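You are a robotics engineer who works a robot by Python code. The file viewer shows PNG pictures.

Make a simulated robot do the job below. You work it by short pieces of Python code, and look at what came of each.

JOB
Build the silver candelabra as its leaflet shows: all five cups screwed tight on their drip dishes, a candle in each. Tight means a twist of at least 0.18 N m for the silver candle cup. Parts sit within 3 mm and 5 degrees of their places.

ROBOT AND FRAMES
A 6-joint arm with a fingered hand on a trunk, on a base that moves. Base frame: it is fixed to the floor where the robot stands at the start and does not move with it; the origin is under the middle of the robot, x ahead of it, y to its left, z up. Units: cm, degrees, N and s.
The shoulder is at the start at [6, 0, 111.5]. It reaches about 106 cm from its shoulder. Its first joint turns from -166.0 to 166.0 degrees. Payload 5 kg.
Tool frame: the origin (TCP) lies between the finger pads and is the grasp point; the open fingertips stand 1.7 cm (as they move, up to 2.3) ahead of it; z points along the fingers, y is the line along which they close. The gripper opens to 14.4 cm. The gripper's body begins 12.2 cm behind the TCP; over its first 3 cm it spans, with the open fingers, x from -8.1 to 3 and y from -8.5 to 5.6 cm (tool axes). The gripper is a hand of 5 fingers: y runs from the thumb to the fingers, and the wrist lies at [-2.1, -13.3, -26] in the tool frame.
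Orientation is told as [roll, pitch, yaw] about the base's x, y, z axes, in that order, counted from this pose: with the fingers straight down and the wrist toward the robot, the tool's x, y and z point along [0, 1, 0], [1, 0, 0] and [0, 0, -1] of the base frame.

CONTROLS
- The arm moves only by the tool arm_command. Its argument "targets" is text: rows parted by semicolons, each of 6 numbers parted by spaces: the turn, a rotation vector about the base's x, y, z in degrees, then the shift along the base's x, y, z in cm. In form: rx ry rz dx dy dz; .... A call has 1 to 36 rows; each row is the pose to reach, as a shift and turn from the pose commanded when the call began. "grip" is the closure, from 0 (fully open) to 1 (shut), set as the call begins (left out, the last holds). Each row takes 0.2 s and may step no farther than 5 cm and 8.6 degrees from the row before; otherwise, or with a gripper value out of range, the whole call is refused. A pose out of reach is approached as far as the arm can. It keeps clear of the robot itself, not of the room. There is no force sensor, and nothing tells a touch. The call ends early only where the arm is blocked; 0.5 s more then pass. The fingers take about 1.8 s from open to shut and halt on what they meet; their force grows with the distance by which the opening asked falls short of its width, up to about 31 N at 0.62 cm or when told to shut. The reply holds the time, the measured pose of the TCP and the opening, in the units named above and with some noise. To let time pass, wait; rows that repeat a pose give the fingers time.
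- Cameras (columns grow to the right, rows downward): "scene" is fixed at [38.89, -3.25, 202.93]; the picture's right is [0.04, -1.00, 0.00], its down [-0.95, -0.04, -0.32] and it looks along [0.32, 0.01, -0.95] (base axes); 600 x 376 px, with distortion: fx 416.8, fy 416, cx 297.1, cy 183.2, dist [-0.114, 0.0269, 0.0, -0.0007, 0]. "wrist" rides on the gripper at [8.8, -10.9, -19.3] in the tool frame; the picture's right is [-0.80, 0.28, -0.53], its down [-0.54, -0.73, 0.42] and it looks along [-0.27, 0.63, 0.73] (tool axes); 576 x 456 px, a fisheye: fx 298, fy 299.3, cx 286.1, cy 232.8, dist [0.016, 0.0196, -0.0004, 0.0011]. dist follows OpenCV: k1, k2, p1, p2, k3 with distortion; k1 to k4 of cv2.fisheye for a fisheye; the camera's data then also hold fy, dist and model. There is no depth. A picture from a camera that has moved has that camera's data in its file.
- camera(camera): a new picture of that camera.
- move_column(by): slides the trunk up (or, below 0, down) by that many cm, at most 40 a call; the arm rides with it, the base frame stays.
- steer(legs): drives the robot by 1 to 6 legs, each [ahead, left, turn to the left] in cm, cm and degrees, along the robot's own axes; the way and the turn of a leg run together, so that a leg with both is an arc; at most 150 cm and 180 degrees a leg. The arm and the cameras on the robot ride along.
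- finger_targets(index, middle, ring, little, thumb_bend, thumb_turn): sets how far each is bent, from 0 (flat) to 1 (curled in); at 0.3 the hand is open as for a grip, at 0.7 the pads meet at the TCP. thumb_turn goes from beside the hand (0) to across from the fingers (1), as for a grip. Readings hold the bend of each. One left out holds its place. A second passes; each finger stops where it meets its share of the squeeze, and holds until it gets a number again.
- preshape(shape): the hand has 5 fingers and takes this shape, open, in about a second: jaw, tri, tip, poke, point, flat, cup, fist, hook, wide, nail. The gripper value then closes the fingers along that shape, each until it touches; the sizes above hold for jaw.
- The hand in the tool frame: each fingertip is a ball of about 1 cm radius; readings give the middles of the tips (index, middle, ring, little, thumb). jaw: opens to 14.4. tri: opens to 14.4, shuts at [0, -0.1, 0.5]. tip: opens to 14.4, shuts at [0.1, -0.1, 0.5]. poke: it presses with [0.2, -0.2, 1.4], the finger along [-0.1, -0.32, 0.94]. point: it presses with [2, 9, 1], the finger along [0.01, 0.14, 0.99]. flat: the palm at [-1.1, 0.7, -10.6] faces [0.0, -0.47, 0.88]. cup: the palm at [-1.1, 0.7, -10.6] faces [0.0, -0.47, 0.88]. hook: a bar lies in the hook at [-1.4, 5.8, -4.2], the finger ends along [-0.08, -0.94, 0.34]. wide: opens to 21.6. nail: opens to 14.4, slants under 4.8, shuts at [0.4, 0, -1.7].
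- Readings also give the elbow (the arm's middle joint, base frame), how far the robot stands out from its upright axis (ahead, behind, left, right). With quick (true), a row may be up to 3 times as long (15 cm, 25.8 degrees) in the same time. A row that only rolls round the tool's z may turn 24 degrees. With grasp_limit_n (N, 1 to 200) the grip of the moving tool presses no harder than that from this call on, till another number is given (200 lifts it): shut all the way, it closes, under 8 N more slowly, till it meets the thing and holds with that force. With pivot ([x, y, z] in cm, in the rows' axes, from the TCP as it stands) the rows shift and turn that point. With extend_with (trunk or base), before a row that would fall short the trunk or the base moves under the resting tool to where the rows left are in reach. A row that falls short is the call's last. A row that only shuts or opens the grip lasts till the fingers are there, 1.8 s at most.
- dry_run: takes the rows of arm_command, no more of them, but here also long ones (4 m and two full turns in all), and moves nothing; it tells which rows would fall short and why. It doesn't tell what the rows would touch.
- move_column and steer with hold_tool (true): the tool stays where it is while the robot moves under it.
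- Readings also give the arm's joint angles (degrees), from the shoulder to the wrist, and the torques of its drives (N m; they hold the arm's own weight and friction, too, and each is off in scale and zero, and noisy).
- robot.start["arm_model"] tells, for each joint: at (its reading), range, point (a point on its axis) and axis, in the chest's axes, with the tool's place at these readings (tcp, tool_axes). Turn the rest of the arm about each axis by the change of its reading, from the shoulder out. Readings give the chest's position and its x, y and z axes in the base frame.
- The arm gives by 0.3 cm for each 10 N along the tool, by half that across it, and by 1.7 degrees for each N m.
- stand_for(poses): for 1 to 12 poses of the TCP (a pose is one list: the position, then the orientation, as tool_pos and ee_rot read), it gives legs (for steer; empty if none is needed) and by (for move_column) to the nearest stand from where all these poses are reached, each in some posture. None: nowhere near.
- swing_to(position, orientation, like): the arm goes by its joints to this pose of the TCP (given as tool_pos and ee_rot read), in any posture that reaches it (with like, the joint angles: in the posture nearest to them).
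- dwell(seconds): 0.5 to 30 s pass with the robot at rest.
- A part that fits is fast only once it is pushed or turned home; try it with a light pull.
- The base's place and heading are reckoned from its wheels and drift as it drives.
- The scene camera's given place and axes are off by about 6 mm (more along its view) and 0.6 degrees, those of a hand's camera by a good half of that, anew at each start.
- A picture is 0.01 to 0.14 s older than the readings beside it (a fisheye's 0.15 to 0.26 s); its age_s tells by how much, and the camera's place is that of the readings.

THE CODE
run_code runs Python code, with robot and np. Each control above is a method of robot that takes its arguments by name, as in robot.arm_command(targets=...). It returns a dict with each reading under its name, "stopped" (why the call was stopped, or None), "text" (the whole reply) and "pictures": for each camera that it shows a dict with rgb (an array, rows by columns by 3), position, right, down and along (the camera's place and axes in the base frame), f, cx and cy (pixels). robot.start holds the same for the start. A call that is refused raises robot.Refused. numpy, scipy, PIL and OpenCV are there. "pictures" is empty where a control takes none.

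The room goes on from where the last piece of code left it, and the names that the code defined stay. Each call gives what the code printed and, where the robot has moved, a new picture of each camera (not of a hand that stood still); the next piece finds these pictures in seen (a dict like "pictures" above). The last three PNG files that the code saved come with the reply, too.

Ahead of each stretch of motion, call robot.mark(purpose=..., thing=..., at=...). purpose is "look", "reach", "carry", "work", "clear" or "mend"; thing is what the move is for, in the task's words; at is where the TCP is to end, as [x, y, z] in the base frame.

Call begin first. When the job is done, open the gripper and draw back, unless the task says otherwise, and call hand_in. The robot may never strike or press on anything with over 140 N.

Request:
begin()

```text
The code runs in /workdir/runs/start0.
time: 0.0
tool_pos: [42.65, -47.6, 106.87]
ee_rot: [0.0, 0.0, -0.1]
opening: 14.4
shape: jaw
bend: [0.3, 0.3, 0.3, 0.3, 0.3, 0.97]
fingertips: [[0.87, 8.14, 0.5], [-1.58, 8.15, 0.66], [-3.89, 8.28, -0.04], [-6.15, 7.96, -2.65], [0.01, -8.29, 0.21]]
joint angles: [64.9, 18.8, 0.0, 91.9, 20.7, 68.8, -101.9]
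joint torques: [0.9, -26.42, -0.17, -14.33, 2.22, 0.48, 0.07]
elbow: [12.47, -13.9, 143.66]
trunk travel left (down, up): [-52.4, 6.6]
robot x, y, heading: [0.06, -0.05, 0.2]
stands out: [53.4, 31.9, 31.9, 56.5]
chest position: [-0.04, -0.06, 111.55]
chest axes: [[1.0, 0.0, -0.0004], [0.0, 1.0, 0.001], [0.0004, -0.001, 1.0]]
at 0 s; pictures: scene, wrist
```

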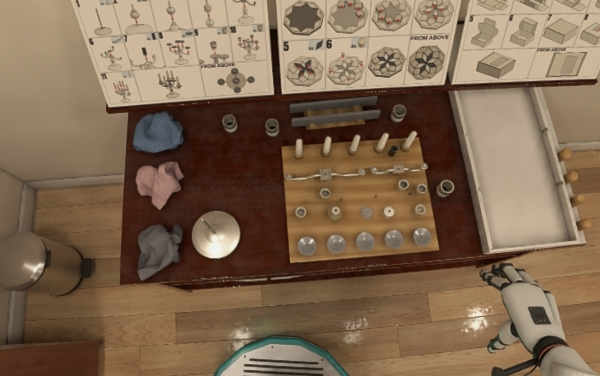

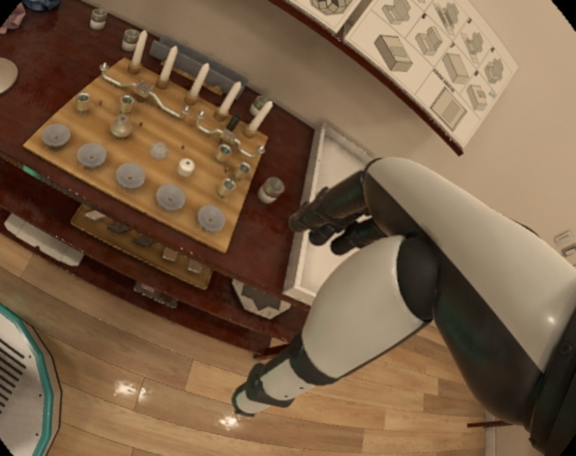

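```python
import cv2, json
from PIL import Image
print({k:(v if k!='pictures' else None) for k,v in robot.start.items()})
for k,p in robot.start['pictures'].items():
    print(k,{a:b for a,b in p.items() if a!='rgb'})
def crop(rgb,x0,y0,x1,y1,s,name):
    im=Image.fromarray(rgb[y0:y1,x0:x1]).resize((int((x1-x0)*s),int((y1-y0)*s)),Image.BICUBIC); im.save(name)
sc=robot.start['pictures']['scene']['rgb']
crop(sc,60,0,290,120,6,'a.png')
crop(sc,180,90,470,280,5,'b.png')
crop(robot.start['pictures']['wrist']['rgb'],0,0,320,260,4.5,'c.png')
```

```text
{'stopped': None, 'text': 'time: 0.0\ntool_pos: [42.65, -47.6, 106.87]\nee_rot: [0.0, 0.0, -0.1]\nopening: 14.4\nshape: jaw\nbend: [0.3, 0.3, 0.3, 0.3, 0.3, 0.97]\nfingertips: [[0.87, 8.14, 0.5], [-1.58, 8.15, 0.66], [-3.89, 8.28, -0.04], [-6.15, 7.96, -2.65], [0.01, -8.29, 0.21]]\njoint angles: [64.9, 18.8, 0.0, 91.9, 20.7, 68.8, -101.9]\njoint torques: [0.9, -26.42, -0.17, -14.33, 2.22, 0.48, 0.07]\nelbow: [12.47, -13.9, 143.66]\ntrunk travel left (down, up): [-52.4, 6.6]\nrobot x, y, heading: [0.06, -0.05, 0.2]\nstands out: [53.4, 31.9, 31.9, 56.5]\nchest position: [-0.04, -0.06, 111.55]\nchest axes: [[1.0, 0.0, -0.0004], [0.0, 1.0, 0.001], [0.0004, -0.001, 1.0]]', 'time': 0.0, 'tool_pos': [42.65, -47.6, 106.87], 'ee_rot': [0.0, 0.0, -0.1], 'opening': 14.4, 'shape': 'jaw', 'bend': [0.3, 0.3, 0.3, 0.3, 0.3, 0.97], 'fingertips': [[0.87, 8.14, 0.5], [-1.58, 8.15, 0.66], [-3.89, 8.28, -0.04], [-6.15, 7.96, -2.65], [0.01, -8.29, 0.21]], 'joint angles': [64.9, 18.8, 0.0, 91.9, 20.7, 68.8, -101.9], 'joint torques': [0.9, -26.42, -0.17, -14.33, 2.22, 0.48, 0.07], 'elbow': [12.47, -13.9, 143.66], 'trunk travel left (down, up)': [-52.4, 6.6], 'robot x, y, heading': [0.06, -0.05, 0.2], 'stands out': [53.4, 31.9, 31.9, 56.5], 'chest position':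 [-0.04, -0.06, 111.55], 'chest axes': [[1.0, 0.0, -0.0004], [0.0, 1.0, 0.001], [0.0004, -0.001, 1.0]], 'pictures': None, 'arm_model': {'at': [64.88, 18.79, 0.0, 91.88, 20.75, 68.83, -101.85], 'range': [[-164.0, 164.0], [-84.0, 118.0], [0.0, 0.0], [2.0, 147.0], [-164.0, 164.0], [-164.0, 164.0], [-172.0, 172.0]], 'point': [[5.96, 0.09, -17.14], [5.96, 0.11, 0.03], [7.4, -2.98, 10.08], [12.35, -13.53, 32.27], [18.15, -25.9, 31.31], [29.24, -49.55, 21.49], [33.45, -49.55, 15.9]], 'axis': [[0.0004, -0.001, -1.0], [0.9054, 0.4245, -0.0001], [0.0, 0.0, 0.0], [0.9054, 0.4245, -0.0001], [0.3973, -0.8475, -0.352], [0.9778, -0.1779, 0.111], [0.6021, -0.0009, -0.7985]], 'slides': [False, False, False, False, False, False, False], 'tcp': [42.58, -47.45, -4.53], 'tool_axes': [[0.0002, 1.0, -0.001], [1.0, -0.0002, 0.0003], [0.0003, -0.001, -1.0]]}}
scene {'position': array([ 38.89,  -3.25, 202.93]), 'right': array([ 0.0421, -0.9991,  0.    ]), 'down': array([-0.9477, -0.0399, -0.3168]), 'along': array([ 0.3165,  0.0133, -0.9485]), 'f': 416.8, 'cx': 297.1, 'cy': 183.2, 'fy': 416.0, 'dist': array([-0.114 ,  0.0269,  0.    , -0.0007,  0.    ]), 'model': 'radial', 'age_s': 0.032}
wrist {'position': array([ 31.7 , -38.99, 126.07]), 'right': array([ 0.2841, -0.797 ,  0.533 ]), 'down': array([-0.7261, -0.5419, -0.4234]), 'along': array([ 0.6262, -0.2667, -0.7326]), 'f': 298.0, 'cx': 286.1, 'cy': 232.8, 'fy': 299.3, 'dist': array([ 0.016 ,  0.0196, -0.0004,  0.0011]), 'model': 'fisheye', 'age_s': 0.252}
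at 0 s; pictures: a.png, b.png, c.png
```

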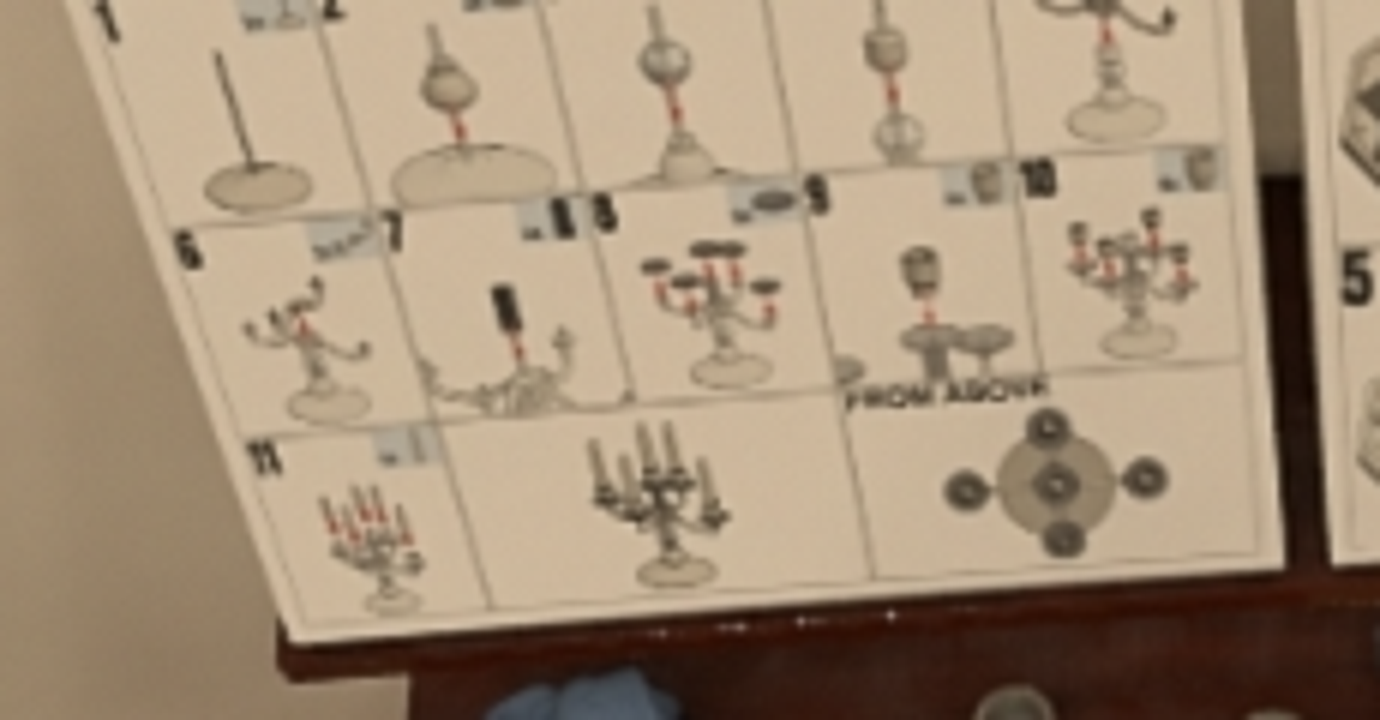

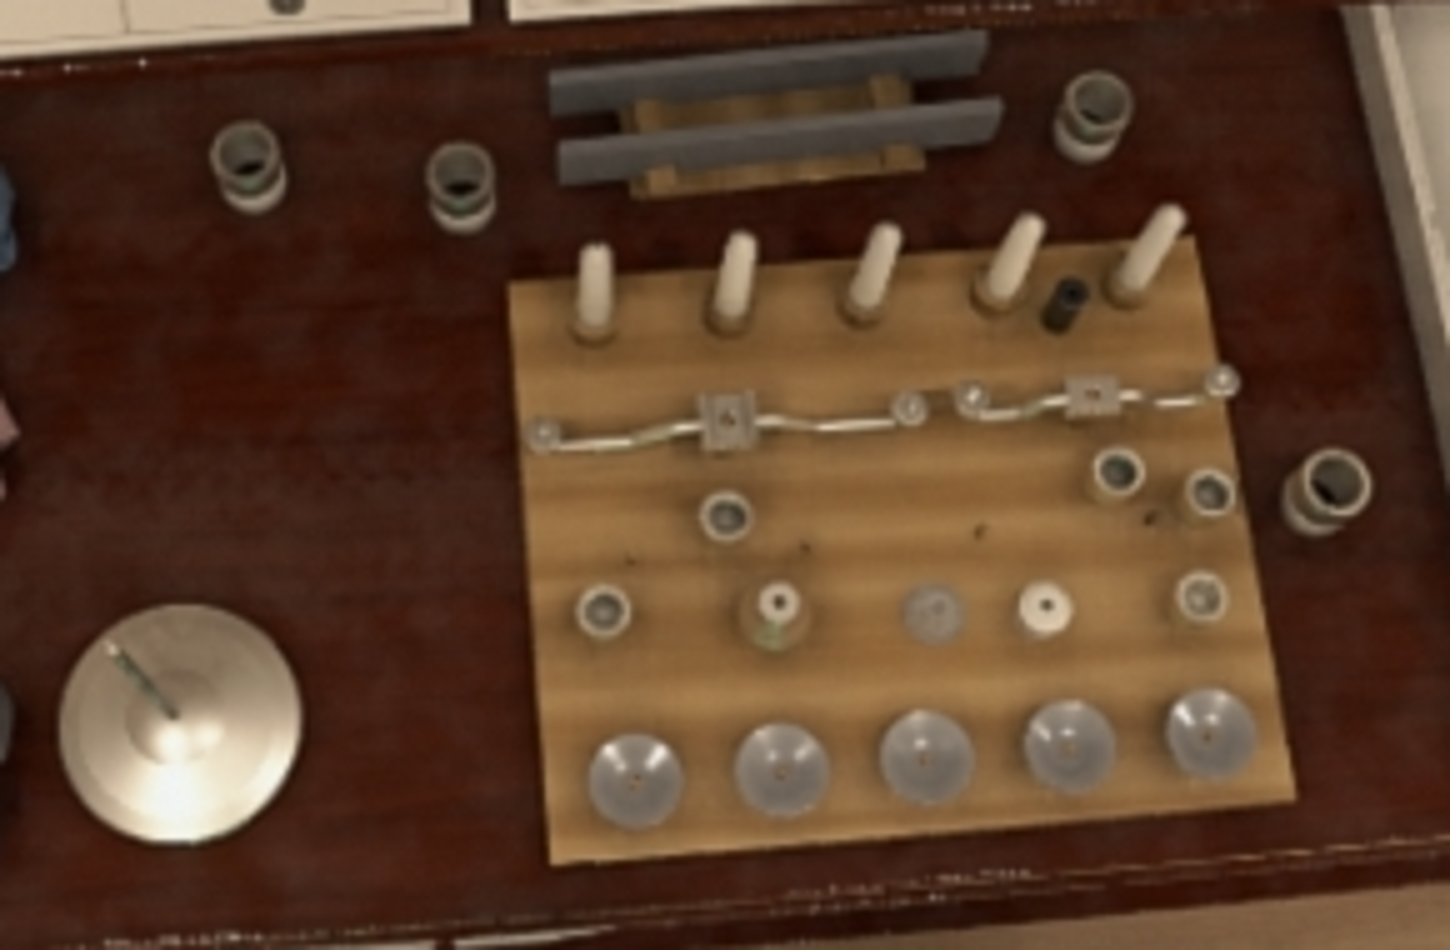

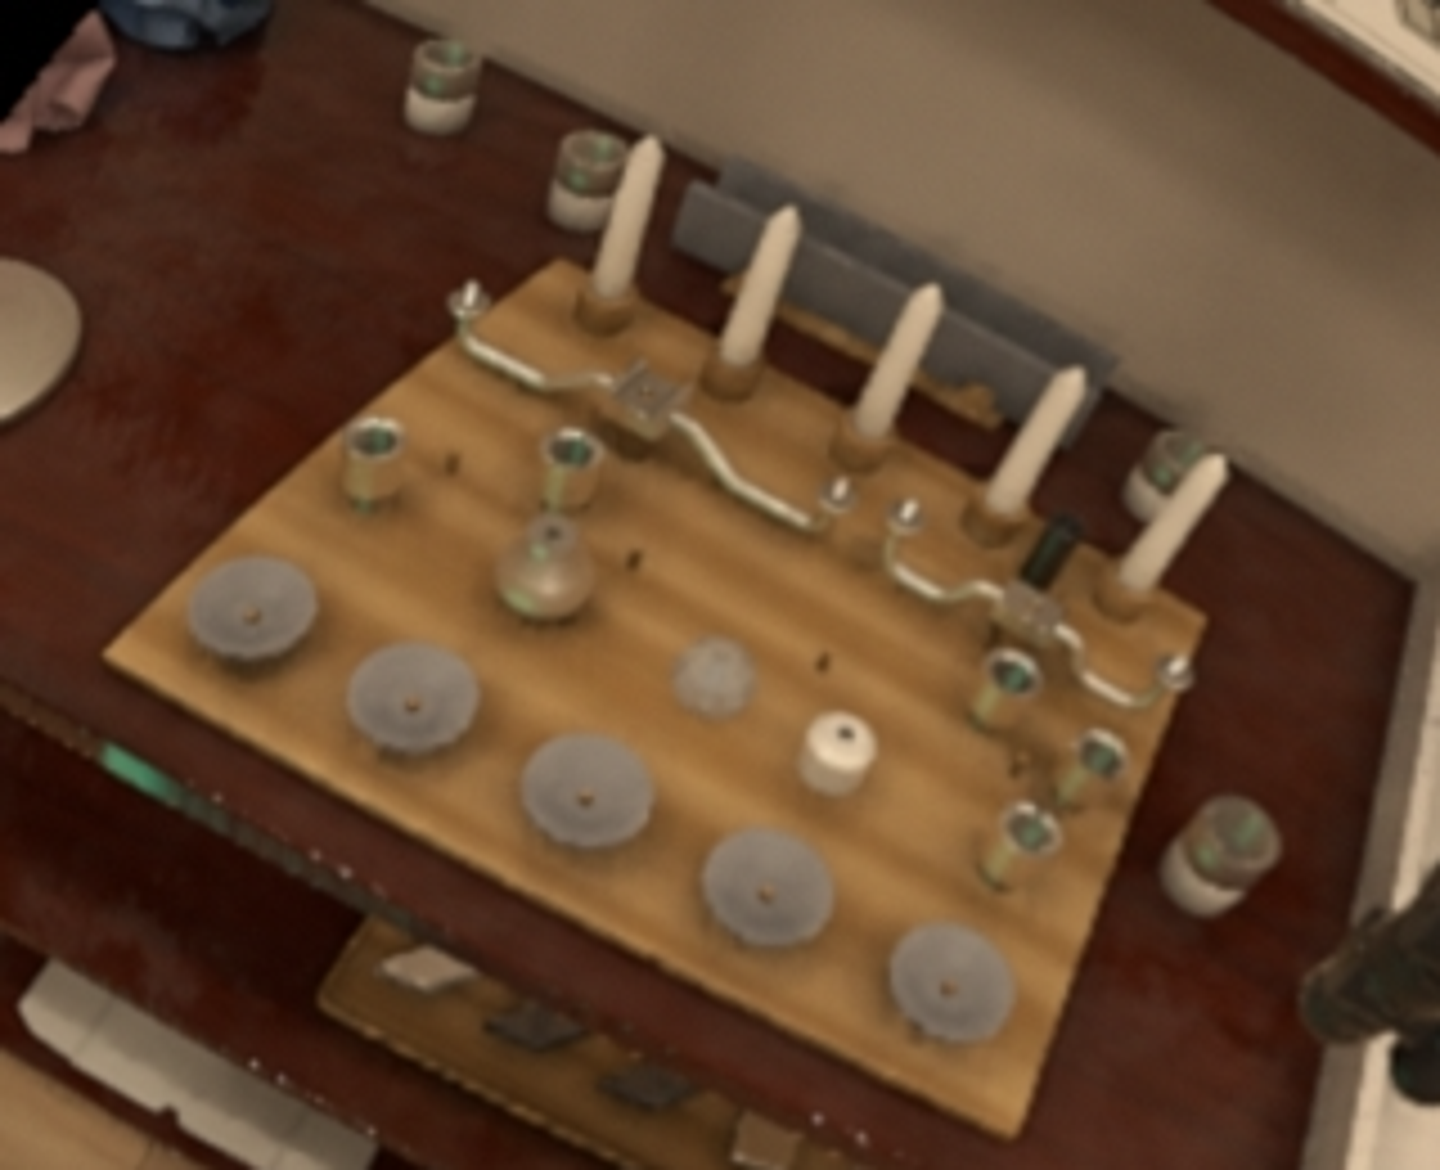

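```python
from scipy.spatial.transform import Rotation as Rot
def snap(cam,n=6):
    ps=[robot.camera(camera=cam)['pictures'][cam] for i in range(n)]
    p=dict(ps[-1]); p['rgbf']=np.mean([q['rgb'].astype(float) for q in ps],0); p['rgb']=p['rgbf'].round().astype(np.uint8)
    for k in ['position','right','down','along']:
        p[k]=np.mean([q[k] for q in ps],0)
    return p
def Rc(p):
    R=np.array([p['right'],p['down'],p['along']]).T
    u,s,v=np.linalg.svd(R); return u@v
def Km(p): return np.array([[p['f'],0,p['cx']],[0,p['fy'],p['cy']],[0,0,1.]])
def proj(p,X):
    X=np.atleast_2d(np.array(X,float)); Y=(X-p['position'])@Rc(p)
    if p['model']=='fisheye':
        r=np.hypot(Y[:,0],Y[:,1]); th=np.arctan2(r,Y[:,2]); k=p['dist']
        td=th*(1+k[0]*th**2+k[1]*th**4+k[2]*th**6+k[3]*th**8)
        s=td/np.maximum(r,1e-9)
        return np.c_[p['f']*Y[:,0]*s+p['cx'],p['fy']*Y[:,1]*s+p['cy']]
    return cv2.projectPoints(Y.reshape(-1,1,3),np.zeros(3),np.zeros(3),Km(p),np.array(p['dist'],float))[0].reshape(-1,2)
def ray(p,uv):
    uv=np.array(uv,float).reshape(-1,1,2)
    if p['model']=='fisheye':
        x=(uv[:,0,0]-p['cx'])/p['f']; y=(uv[:,0,1]-p['cy'])/p['fy']; td=np.hypot(x,y); th=td.copy(); k=p['dist']
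        for i in range(30): th=td/(1+k[0]*th**2+k[1]*th**4+k[2]*th**6+k[3]*th**8)
        s=np.sin(th)/np.maximum(td,1e-9); d=np.c_[x*s,y*s,np.cos(th)]
    else:
        n=cv2.undistortPointsIter(uv,Km(p),np.array(p['dist'],float),None,None,(3,50,1e-9)).reshape(-1,2); d=np.c_[n,np.ones(len(n))]
    d=d@Rc(p).T; return d/np.linalg.norm(d,axis=1)[:,None]
def onz(p,uv,z):
    d=ray(p,uv); t=(z-p['position'][2])/d[:,2]; return (p['position']+d*t[:,None]).squeeze()
def tri(obs):
    A=np.zeros((3,3)); b=np.zeros(3)
    for p,uv in obs:
        d=ray(p,uv)[0]; M=np.eye(3)-np.outer(d,d); A+=M; b+=M@p['position']
    X=np.linalg.solve(A,b); return X,[np.round(proj(p,X)[0]-np.array(uv),1) for p,uv in obs]
def crop(p,x0,y0,x1,y1,s,name,grid=10,pts=None,gam=1.0):
    rgb=p['rgb'] if isinstance(p,dict) else p
    x0=max(0,x0);y0=max(0,y0);x1=min(rgb.shape[1],x1);y1=min(rgb.shape[0],y1)
    a=rgb[y0:y1,x0:x1]
    if gam!=1: a=(255*(a/255.)**gam).astype(np.uint8)
    im=cv2.resize(a,None,fx=s,fy=s,interpolation=cv2.INTER_CUBIC)
    if grid:
        for x in range((x0+grid-1)//grid*grid,x1,grid):
            X=int((x-x0+.5)*s); cv2.line(im,(X,0),(X,8),(0,255,255),1); cv2.putText(im,str(x),(X-12,20),0,0.38,(0,255,255),1)
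        for y in range((y0+grid-1)//grid*grid,y1,grid):
            Y=int((y-y0+.5)*s); cv2.line(im,(0,Y),(8,Y),(0,255,255),1); cv2.putText(im,str(y),(10,Y+4),0,0.38,(0,255,255),1)
    if pts is not None:
        for u,v in pts: cv2.circle(im,(int(round((u-x0+.5)*s)),int(round((v-y0+.5)*s))),1,(255,0,0),-1)
    if name: Image.fromarray(im).save(name)
    return im
S0=snap('scene',16); W0=snap('wrist',16)
print(robot.camera(camera='scene')['text'])
crop(S0,275,120,365,270,9,'a.png')
crop(S0,355,120,445,270,9,'b.png')
crop(S0,180,195,260,270,12,'c.png')
```

```text
taken
at 0 s; pictures: a.png, b.png, c.png
```

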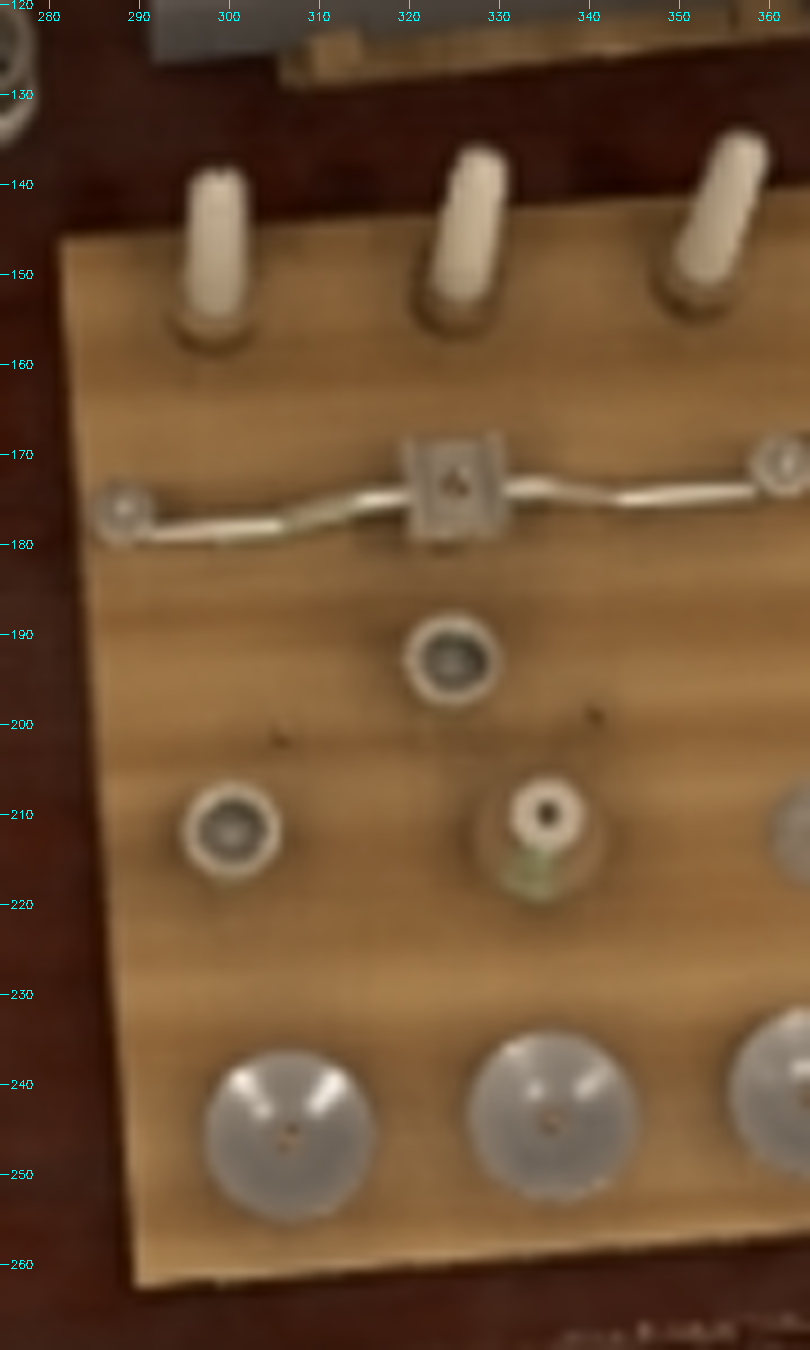

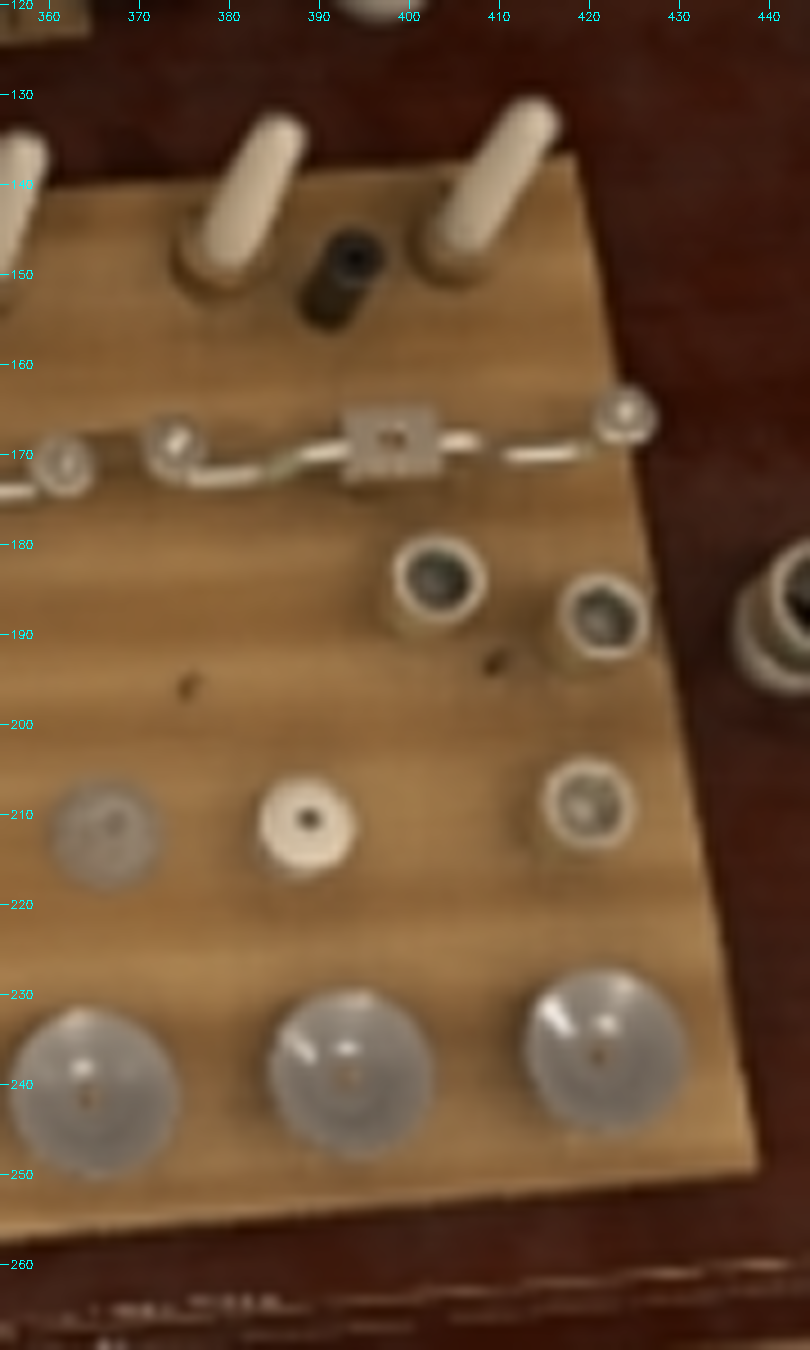

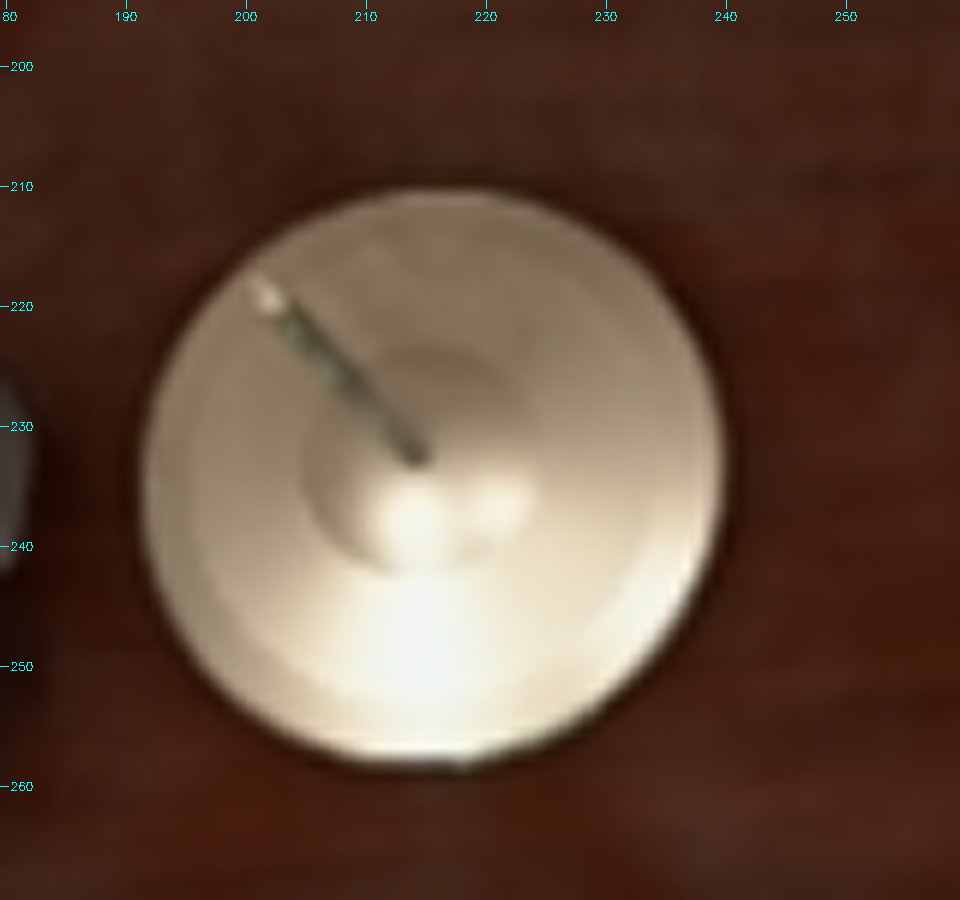

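```python
crop(W0,15,15,165,190,7,'a.png')
crop(W0,130,55,290,260,7,'b.png')
crop(S0,60,0,280,112,7,'c.png',grid=0)
```

```text
at 0 s; pictures: a.png, b.png, c.png
```

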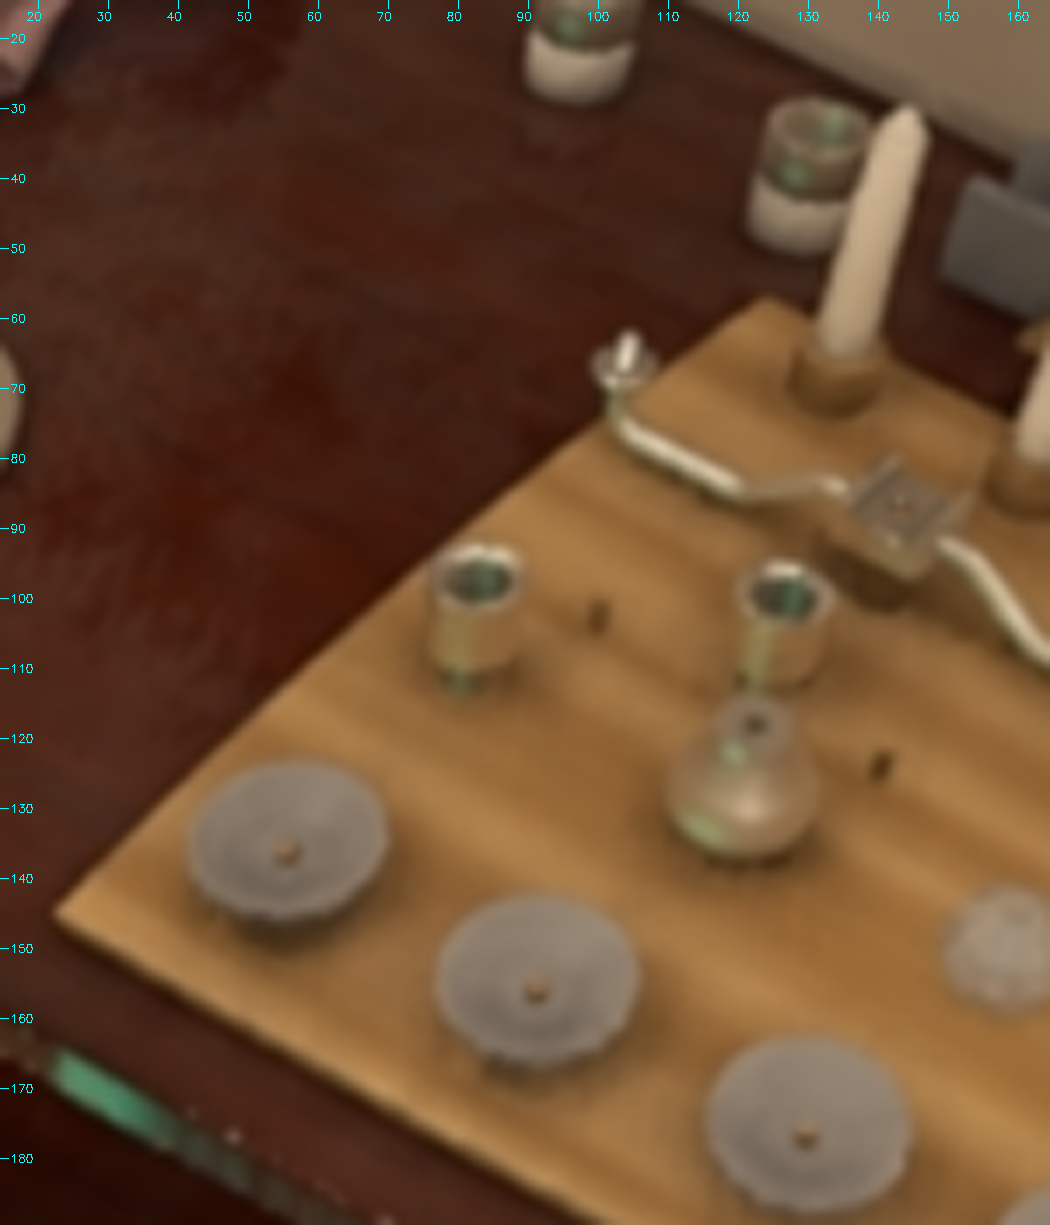

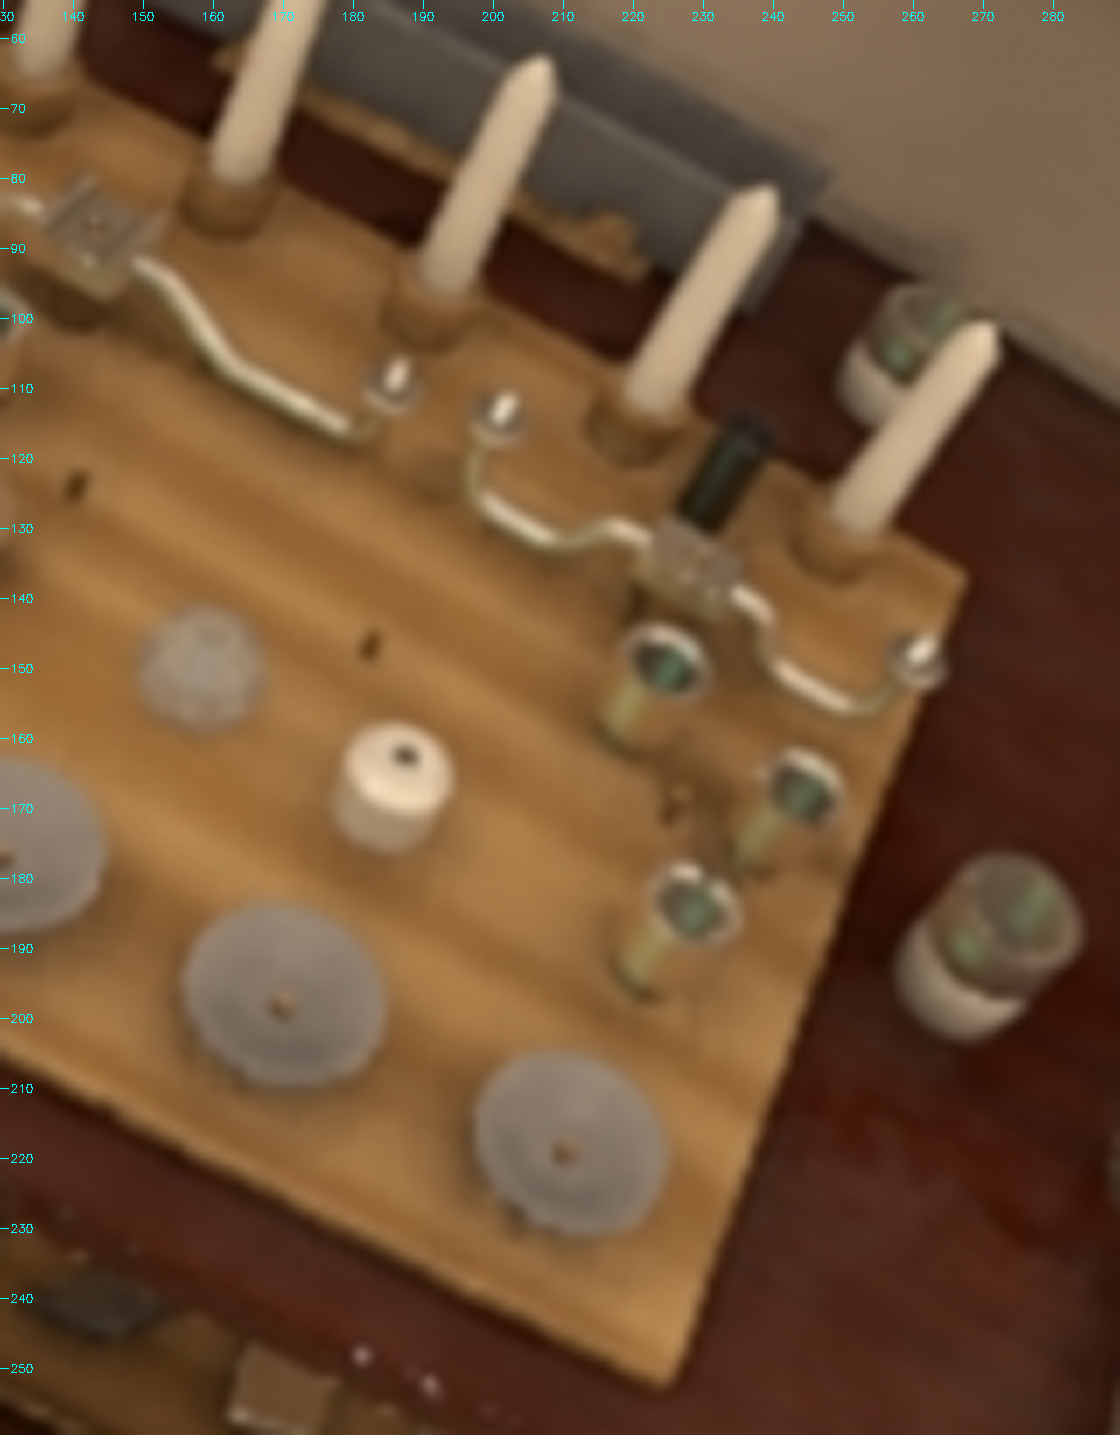

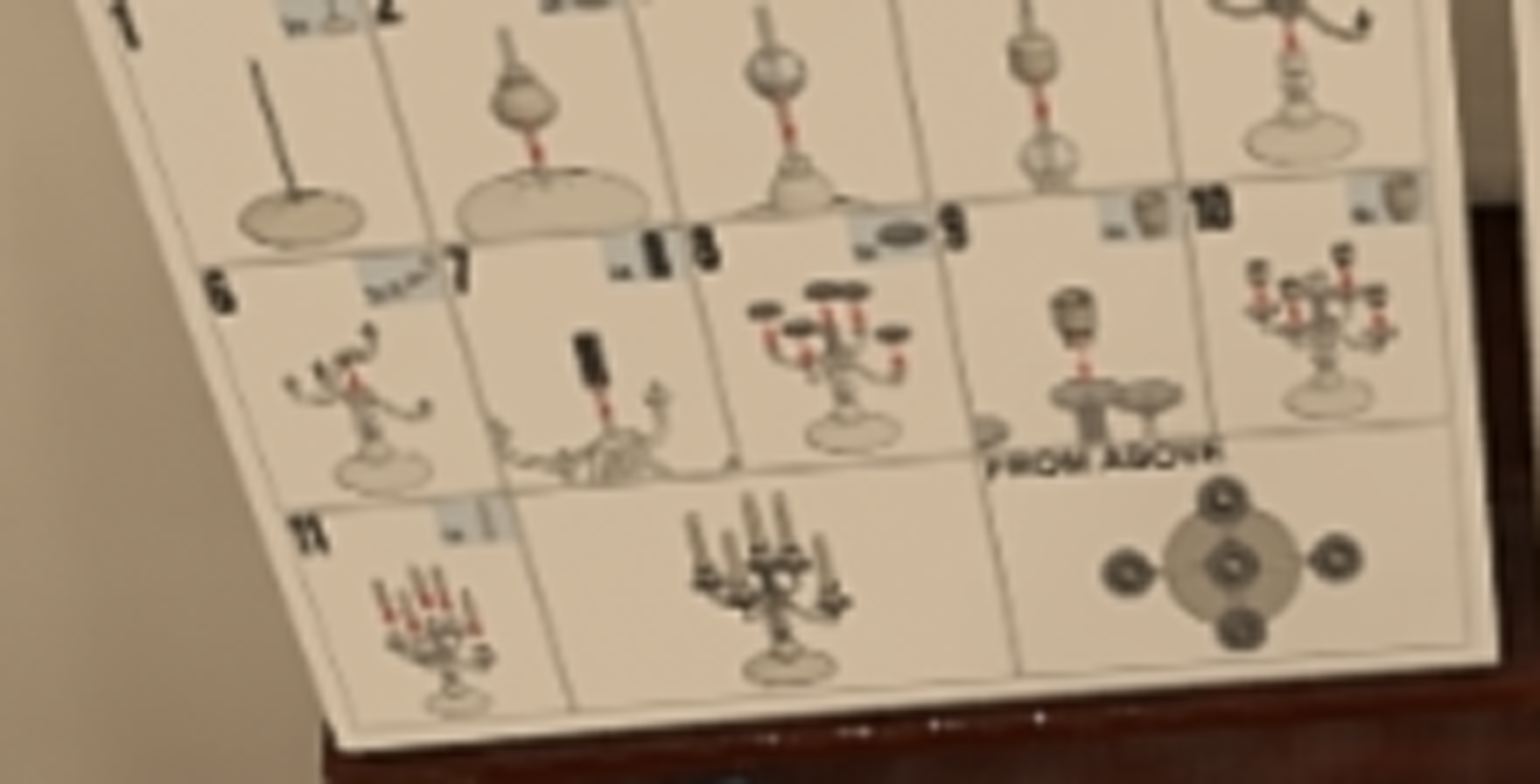

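```python
def px(x0,y0,s): return lambda X,Y:(x0+X/s-.5,y0+Y/s-.5)
sa=px(275,120,9); sb=px(355,120,9); wa=px(15,15,7); wb=px(130,55,7)
F0={
'bFL':(sa(135,1288),wa(52,912)),'bBL':(sa(60,238),wa(768,295)),'bFR':(sb(760,1170),wb(668,1390)),'bBR':(sb(575,153),wb(968,575)),
'd1':(sa(290,1136),wa(287,853)),'d2':(sa(550,1118),wa(537,991)),'d3':(sb(88,1097),wa(806,1137)),'d4':(sb(347,1077),wb(282,1005)),'d5':(sb(599,1054),wb(565,1152)),
'vase':(sa(547,814),wa(755,724)),'white':(sb(309,819),wb(405,755)),'ball':(sb(106,835),wb(201,670)),
'c1':(sa(232,829),wa(478,579)),'c2':(sa(452,660),wa(786,596)),'c3':(sb(439,579),wb(668,662)),'c4':(sb(604,616),wb(803,789)),'c5':(sb(589,803),wb(694,907)),
'L_l':(sa(123,513),wa(624,368)),'L_c':(sa(455,484),wa(901,505)),'L_r':(sb(64,466),wb(393,386)),
'S_l':(sb(175,447),wb(501,419)),'S_c':(sb(392,438),wb(690,560)),'S_r':(sb(625,416),wb(918,661)),
'blk':(sb(356,257),wb(745,436)),
'k1':(sa(217,180),wa(908,108)),'k3':(sa(742,140),wb(542,58)),'k4':(sb(285,123),wb(768,187)),'k5':(sb(540,105),wb(988,323)),
'p1':(sa(280,738),wa(598,614)),'p2':(sa(595,715),wa(881,766)),'p3':(sb(188,687),wb(370,647)),
}
P0={}
for k,(a,b) in F0.items():
    X,r=tri([(S0,a),(W0,b)]); P0[k]=X; print(k,X.round(2),r)
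```

```text
bFL [55.81 -0.2  75.23] [array([-0.1,  0.1]), array([ 0.2, -0.1])]
bBL [94.12  4.44 75.66] [array([-0.2,  0.2]), array([ 0.3, -0. ])]
bFR [ 61.67 -46.79  75.24] [array([ 0.8, -0.3]), array([-1.3, -0. ])]
bBR [ 99.66 -41.78  75.97] [array([ 0.2, -0.1]), array([-0.3, -0. ])]
d1 [60.89 -5.2  76.99] [array([-0.2,  0.3]), array([ 0.4, -0.2])]
d2 [ 61.98 -14.06  76.89] [array([ 0.1, -0.1]), array([-0.1,  0. ])]
d3 [ 63.13 -22.94  76.76] [array([ 0.3, -0.3]), array([-0.6,  0.2])]
d4 [ 64.13 -31.87  77.02] [array([ 0.5, -0.4]), array([-1. ,  0.1])]
d5 [ 65.21 -40.71  77.15] [array([ 0.8, -0.4]), array([-1.4,  0. ])]
vase [ 71.87 -13.56  79.82] [array([ 0.1, -0.1]), array([-0.2,  0. ])]
white [ 72.7  -30.36  78.75] [array([ 0.4, -0.3]), array([-0.7,  0. ])]
ball [ 72.25 -23.54  77.25] [array([ 0.3, -0.3]), array([-0.6,  0.1])]
c1 [71.01 -2.86 79.25] [array([-0. ,  0.1]), array([ 0.1, -0. ])]
c2 [ 77.36 -10.24  79.36] [array([ 0.1, -0.1]), array([-0.2,  0. ])]
c3 [ 81.24 -34.96  79.83] [array([ 0.5, -0.2]), array([-0.7, -0. ])]
c4 [ 80.18 -40.83  79.64] [array([ 0.5, -0.2]), array([-0.8, -0.1])]
c5 [ 73.43 -40.01  79.58] [array([ 0.6, -0.3]), array([-1. , -0.1])]
L_l [82.15  1.44 79.38] [array([-0.2,  0.2]), array([ 0.3, -0.1])]
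L_c [ 83.63 -10.11  79.65] [array([-0.2,  0.2]), array([ 0.3, -0. ])]
L_r [ 84.89 -21.78  79.73] [array([ 0.3, -0.2]), array([-0.4,  0. ])]
S_l [ 85.4  -25.54  80.73] [array([ 0.3, -0.2]), array([-0.5,  0. ])]
S_c [ 86.5  -33.44  79.47] [array([ 0., -0.]), array([-0.1, -0. ])]
S_r [ 87.21 -41.61  80.93] [array([ 0.6, -0.2]), array([-0.8, -0.1])]
blk [ 93.06 -32.15  80.2 ] [array([-0.2,  0.1]), array([0.2, 0. ])]
k1 [91.01 -1.46 88.25] [array([-0.2,  0.1]), array([ 0.3, -0. ])]
k3 [ 93.28 -19.1   88.33] [array([-0.,  0.]), array([0., 0.])]
k4 [ 94.26 -28.01  88.48] [array([-0.,  0.]), array([0., 0.])]
k5 [ 95.4  -36.81  88.44] [array([-0.,  0.]), array([0., 0.])]
p1 [75.23 -4.43 76.1 ] [array([ 0., -0.]), array([-0.1,  0. ])]
p2 [ 76.62 -15.58  76.04] [array([ 0.3, -0.2]), array([-0.5,  0.1])]
p3 [ 78.09 -26.68  76.  ] [array([ 0.2, -0.1]), array([-0.3,  0. ])]
at 0 s; pictures: none, as the robot has not moved
```

```python
crop(W0,260,0,540,170,5,'a.png',grid=20)
crop(S0,420,0,600,110,7,'b.png')
crop(S0,440,240,600,376,7,'c.png')
print(onz(S0,(215.3,234.3),75.5), onz(S0,(191.3,234.3),75.5),onz(S0,(239.5,234.3),75.5))
for z in [77,78,79,90,92,94,96,98]: print(z,onz(S0,(214,232.3),z).round(2),onz(S0,(200.8,218),z).round(2))
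AM=robot.start['arm_model']
JI=[0,1,3,4,5,6]
q_at=np.array(AM['at']); Jp=np.array(AM['point']); Ja=np.array(AM['axis']); Jr=np.array(AM['range'])
T0=np.eye(4); T0[:3,:3]=np.array(AM['tool_axes']).T; T0[:3,3]=AM['tcp']
CH=np.array([0,0,111.5])
def fk(q,full=False):
    T=np.eye(4); pts=[];axs=[]
    for i in JI:
        pts.append(T[:3,:3]@Jp[i]+T[:3,3]+CH); axs.append(T[:3,:3]@Ja[i])
        R=Rot.from_rotvec(Ja[i]/np.linalg.norm(Ja[i])*np.radians(q[i]-q_at[i])).as_matrix()
        A=np.eye(4);A[:3,:3]=R;A[:3,3]=Jp[i]-R@Jp[i]; T=T@A
    T=T@T0; T[:3,3]+=CH
    return (T,np.array(pts),np.array(axs)) if full else T
def ik(p,R,q0):
    q=np.array(q0,float)
    for it in range(80):
        T,pts,axs=fk(q,True)
        e=np.r_[p-T[:3,3],30*Rot.from_matrix(R@T[:3,:3].T).as_rotvec()]
        if np.linalg.norm(e)<1e-3: break
        J=np.array([np.r_[np.cross(a,T[:3,3]-c),30*a] for a,c in zip(axs,pts)]).T
        dq=np.degrees(np.linalg.solve(J.T@J+0.05*np.eye(6),J.T@e)); dq*=min(1,15/np.abs(dq).max())
        q[JI]+=dq
    return q,np.linalg.norm(e)
R00=np.array([[0,1,0],[1,0,0],[0,0,-1.]]).T
def Rrpy(r): return Rot.from_euler('xyz',r,degrees=True).as_matrix()@R00
def rpyR(R): return Rot.from_matrix(R@R00.T).as_euler('xyz',degrees=True)
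q=q_at.copy()
for yaw in range(0,271,30):
    q,e=ik(np.array([62,20,98.]),Rrpy([0,0,yaw]),q); print(yaw,q.round(0),round(e,2))
q=q_at.copy()
for yaw in range(0,-271,-30):
    q,e=ik(np.array([62,20,98.]),Rrpy([0,0,yaw]),q); print(yaw,q.round(0),round(e,2))
```

```text
[63.54765864 23.27499453 75.5       ] [63.18289966 30.82816455 75.5       ] [63.90064125 15.71295308 75.5       ]
77 [63.86 23.43 77.  ] [68.19 28.04 77.  ]
78 [63.67 23.22 78.  ] [67.96 27.79 78.  ]
79 [63.47 23.   79.  ] [67.73 27.54 79.  ]
90 [61.29 20.67 90.  ] [65.17 24.81 90.  ]
92 [60.89 20.25 92.  ] [64.7  24.31 92.  ]
94 [60.49 19.83 94.  ] [64.24 23.81 94.  ]
96 [60.1 19.4 96. ] [63.77 23.32 96.  ]
98 [59.7  18.98 98.  ] [63.31 22.82 98.  ]
0 [-23.  12.   0. 115. -43.  26.  46.] 0.0
30 [-14.  13.   0. 114.  23.  23. -46.] 0.0
60 [ -8.  19.   0. 104.  34.  48. -96.] 0.0
90 [  -6.   29.    0.   90.   21.   75. -125.] 0.0
120 [  -8.   40.    0.   72.    3.  102. -152.] 0.0
150 [ -12.   50.    0.   55.  -21.  129. -184.] 0.0
180 [ -18.   57.    0.   44.  -53.  153. -225.] 0.0
210 [ -23.   55.    0.   46.  -70.  154. -253.] 0.0
240 [ -28.   47.    0.   60.  -67.  132. -259.] 0.0
270 [ -32.   37.    0.   78.  -64.  106. -264.] 0.0
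0 [-23.  12.   0. 115. -43.  26.  46.] 0.0
-30 [-30.  17.   0. 108. -61.  53.  77.] 0.0
-60 [-33.  26.   0.  94. -63.  80.  89.] 0.0
-90 [-32.  37.   0.  78. -64. 106.  96.] 0.0
-120 [-28.  47.   0.  60. -67. 132. 101.] 0.0
-150 [-23.  55.   0.  46. -70. 154. 107.] 0.0
-180 [-18.  57.   0.  44. -53. 153. 135.] 0.0
-210 [-12.  50.   0.  55. -21. 129. 176.] 0.0
-240 [ -8.  40.   0.  72.   3. 102. 208.] 0.0
-270 [ -6.  29.   0.  90.  21.  75. 235.] 0.0
at 0 s; pictures: a.png, b.png, c.png
```

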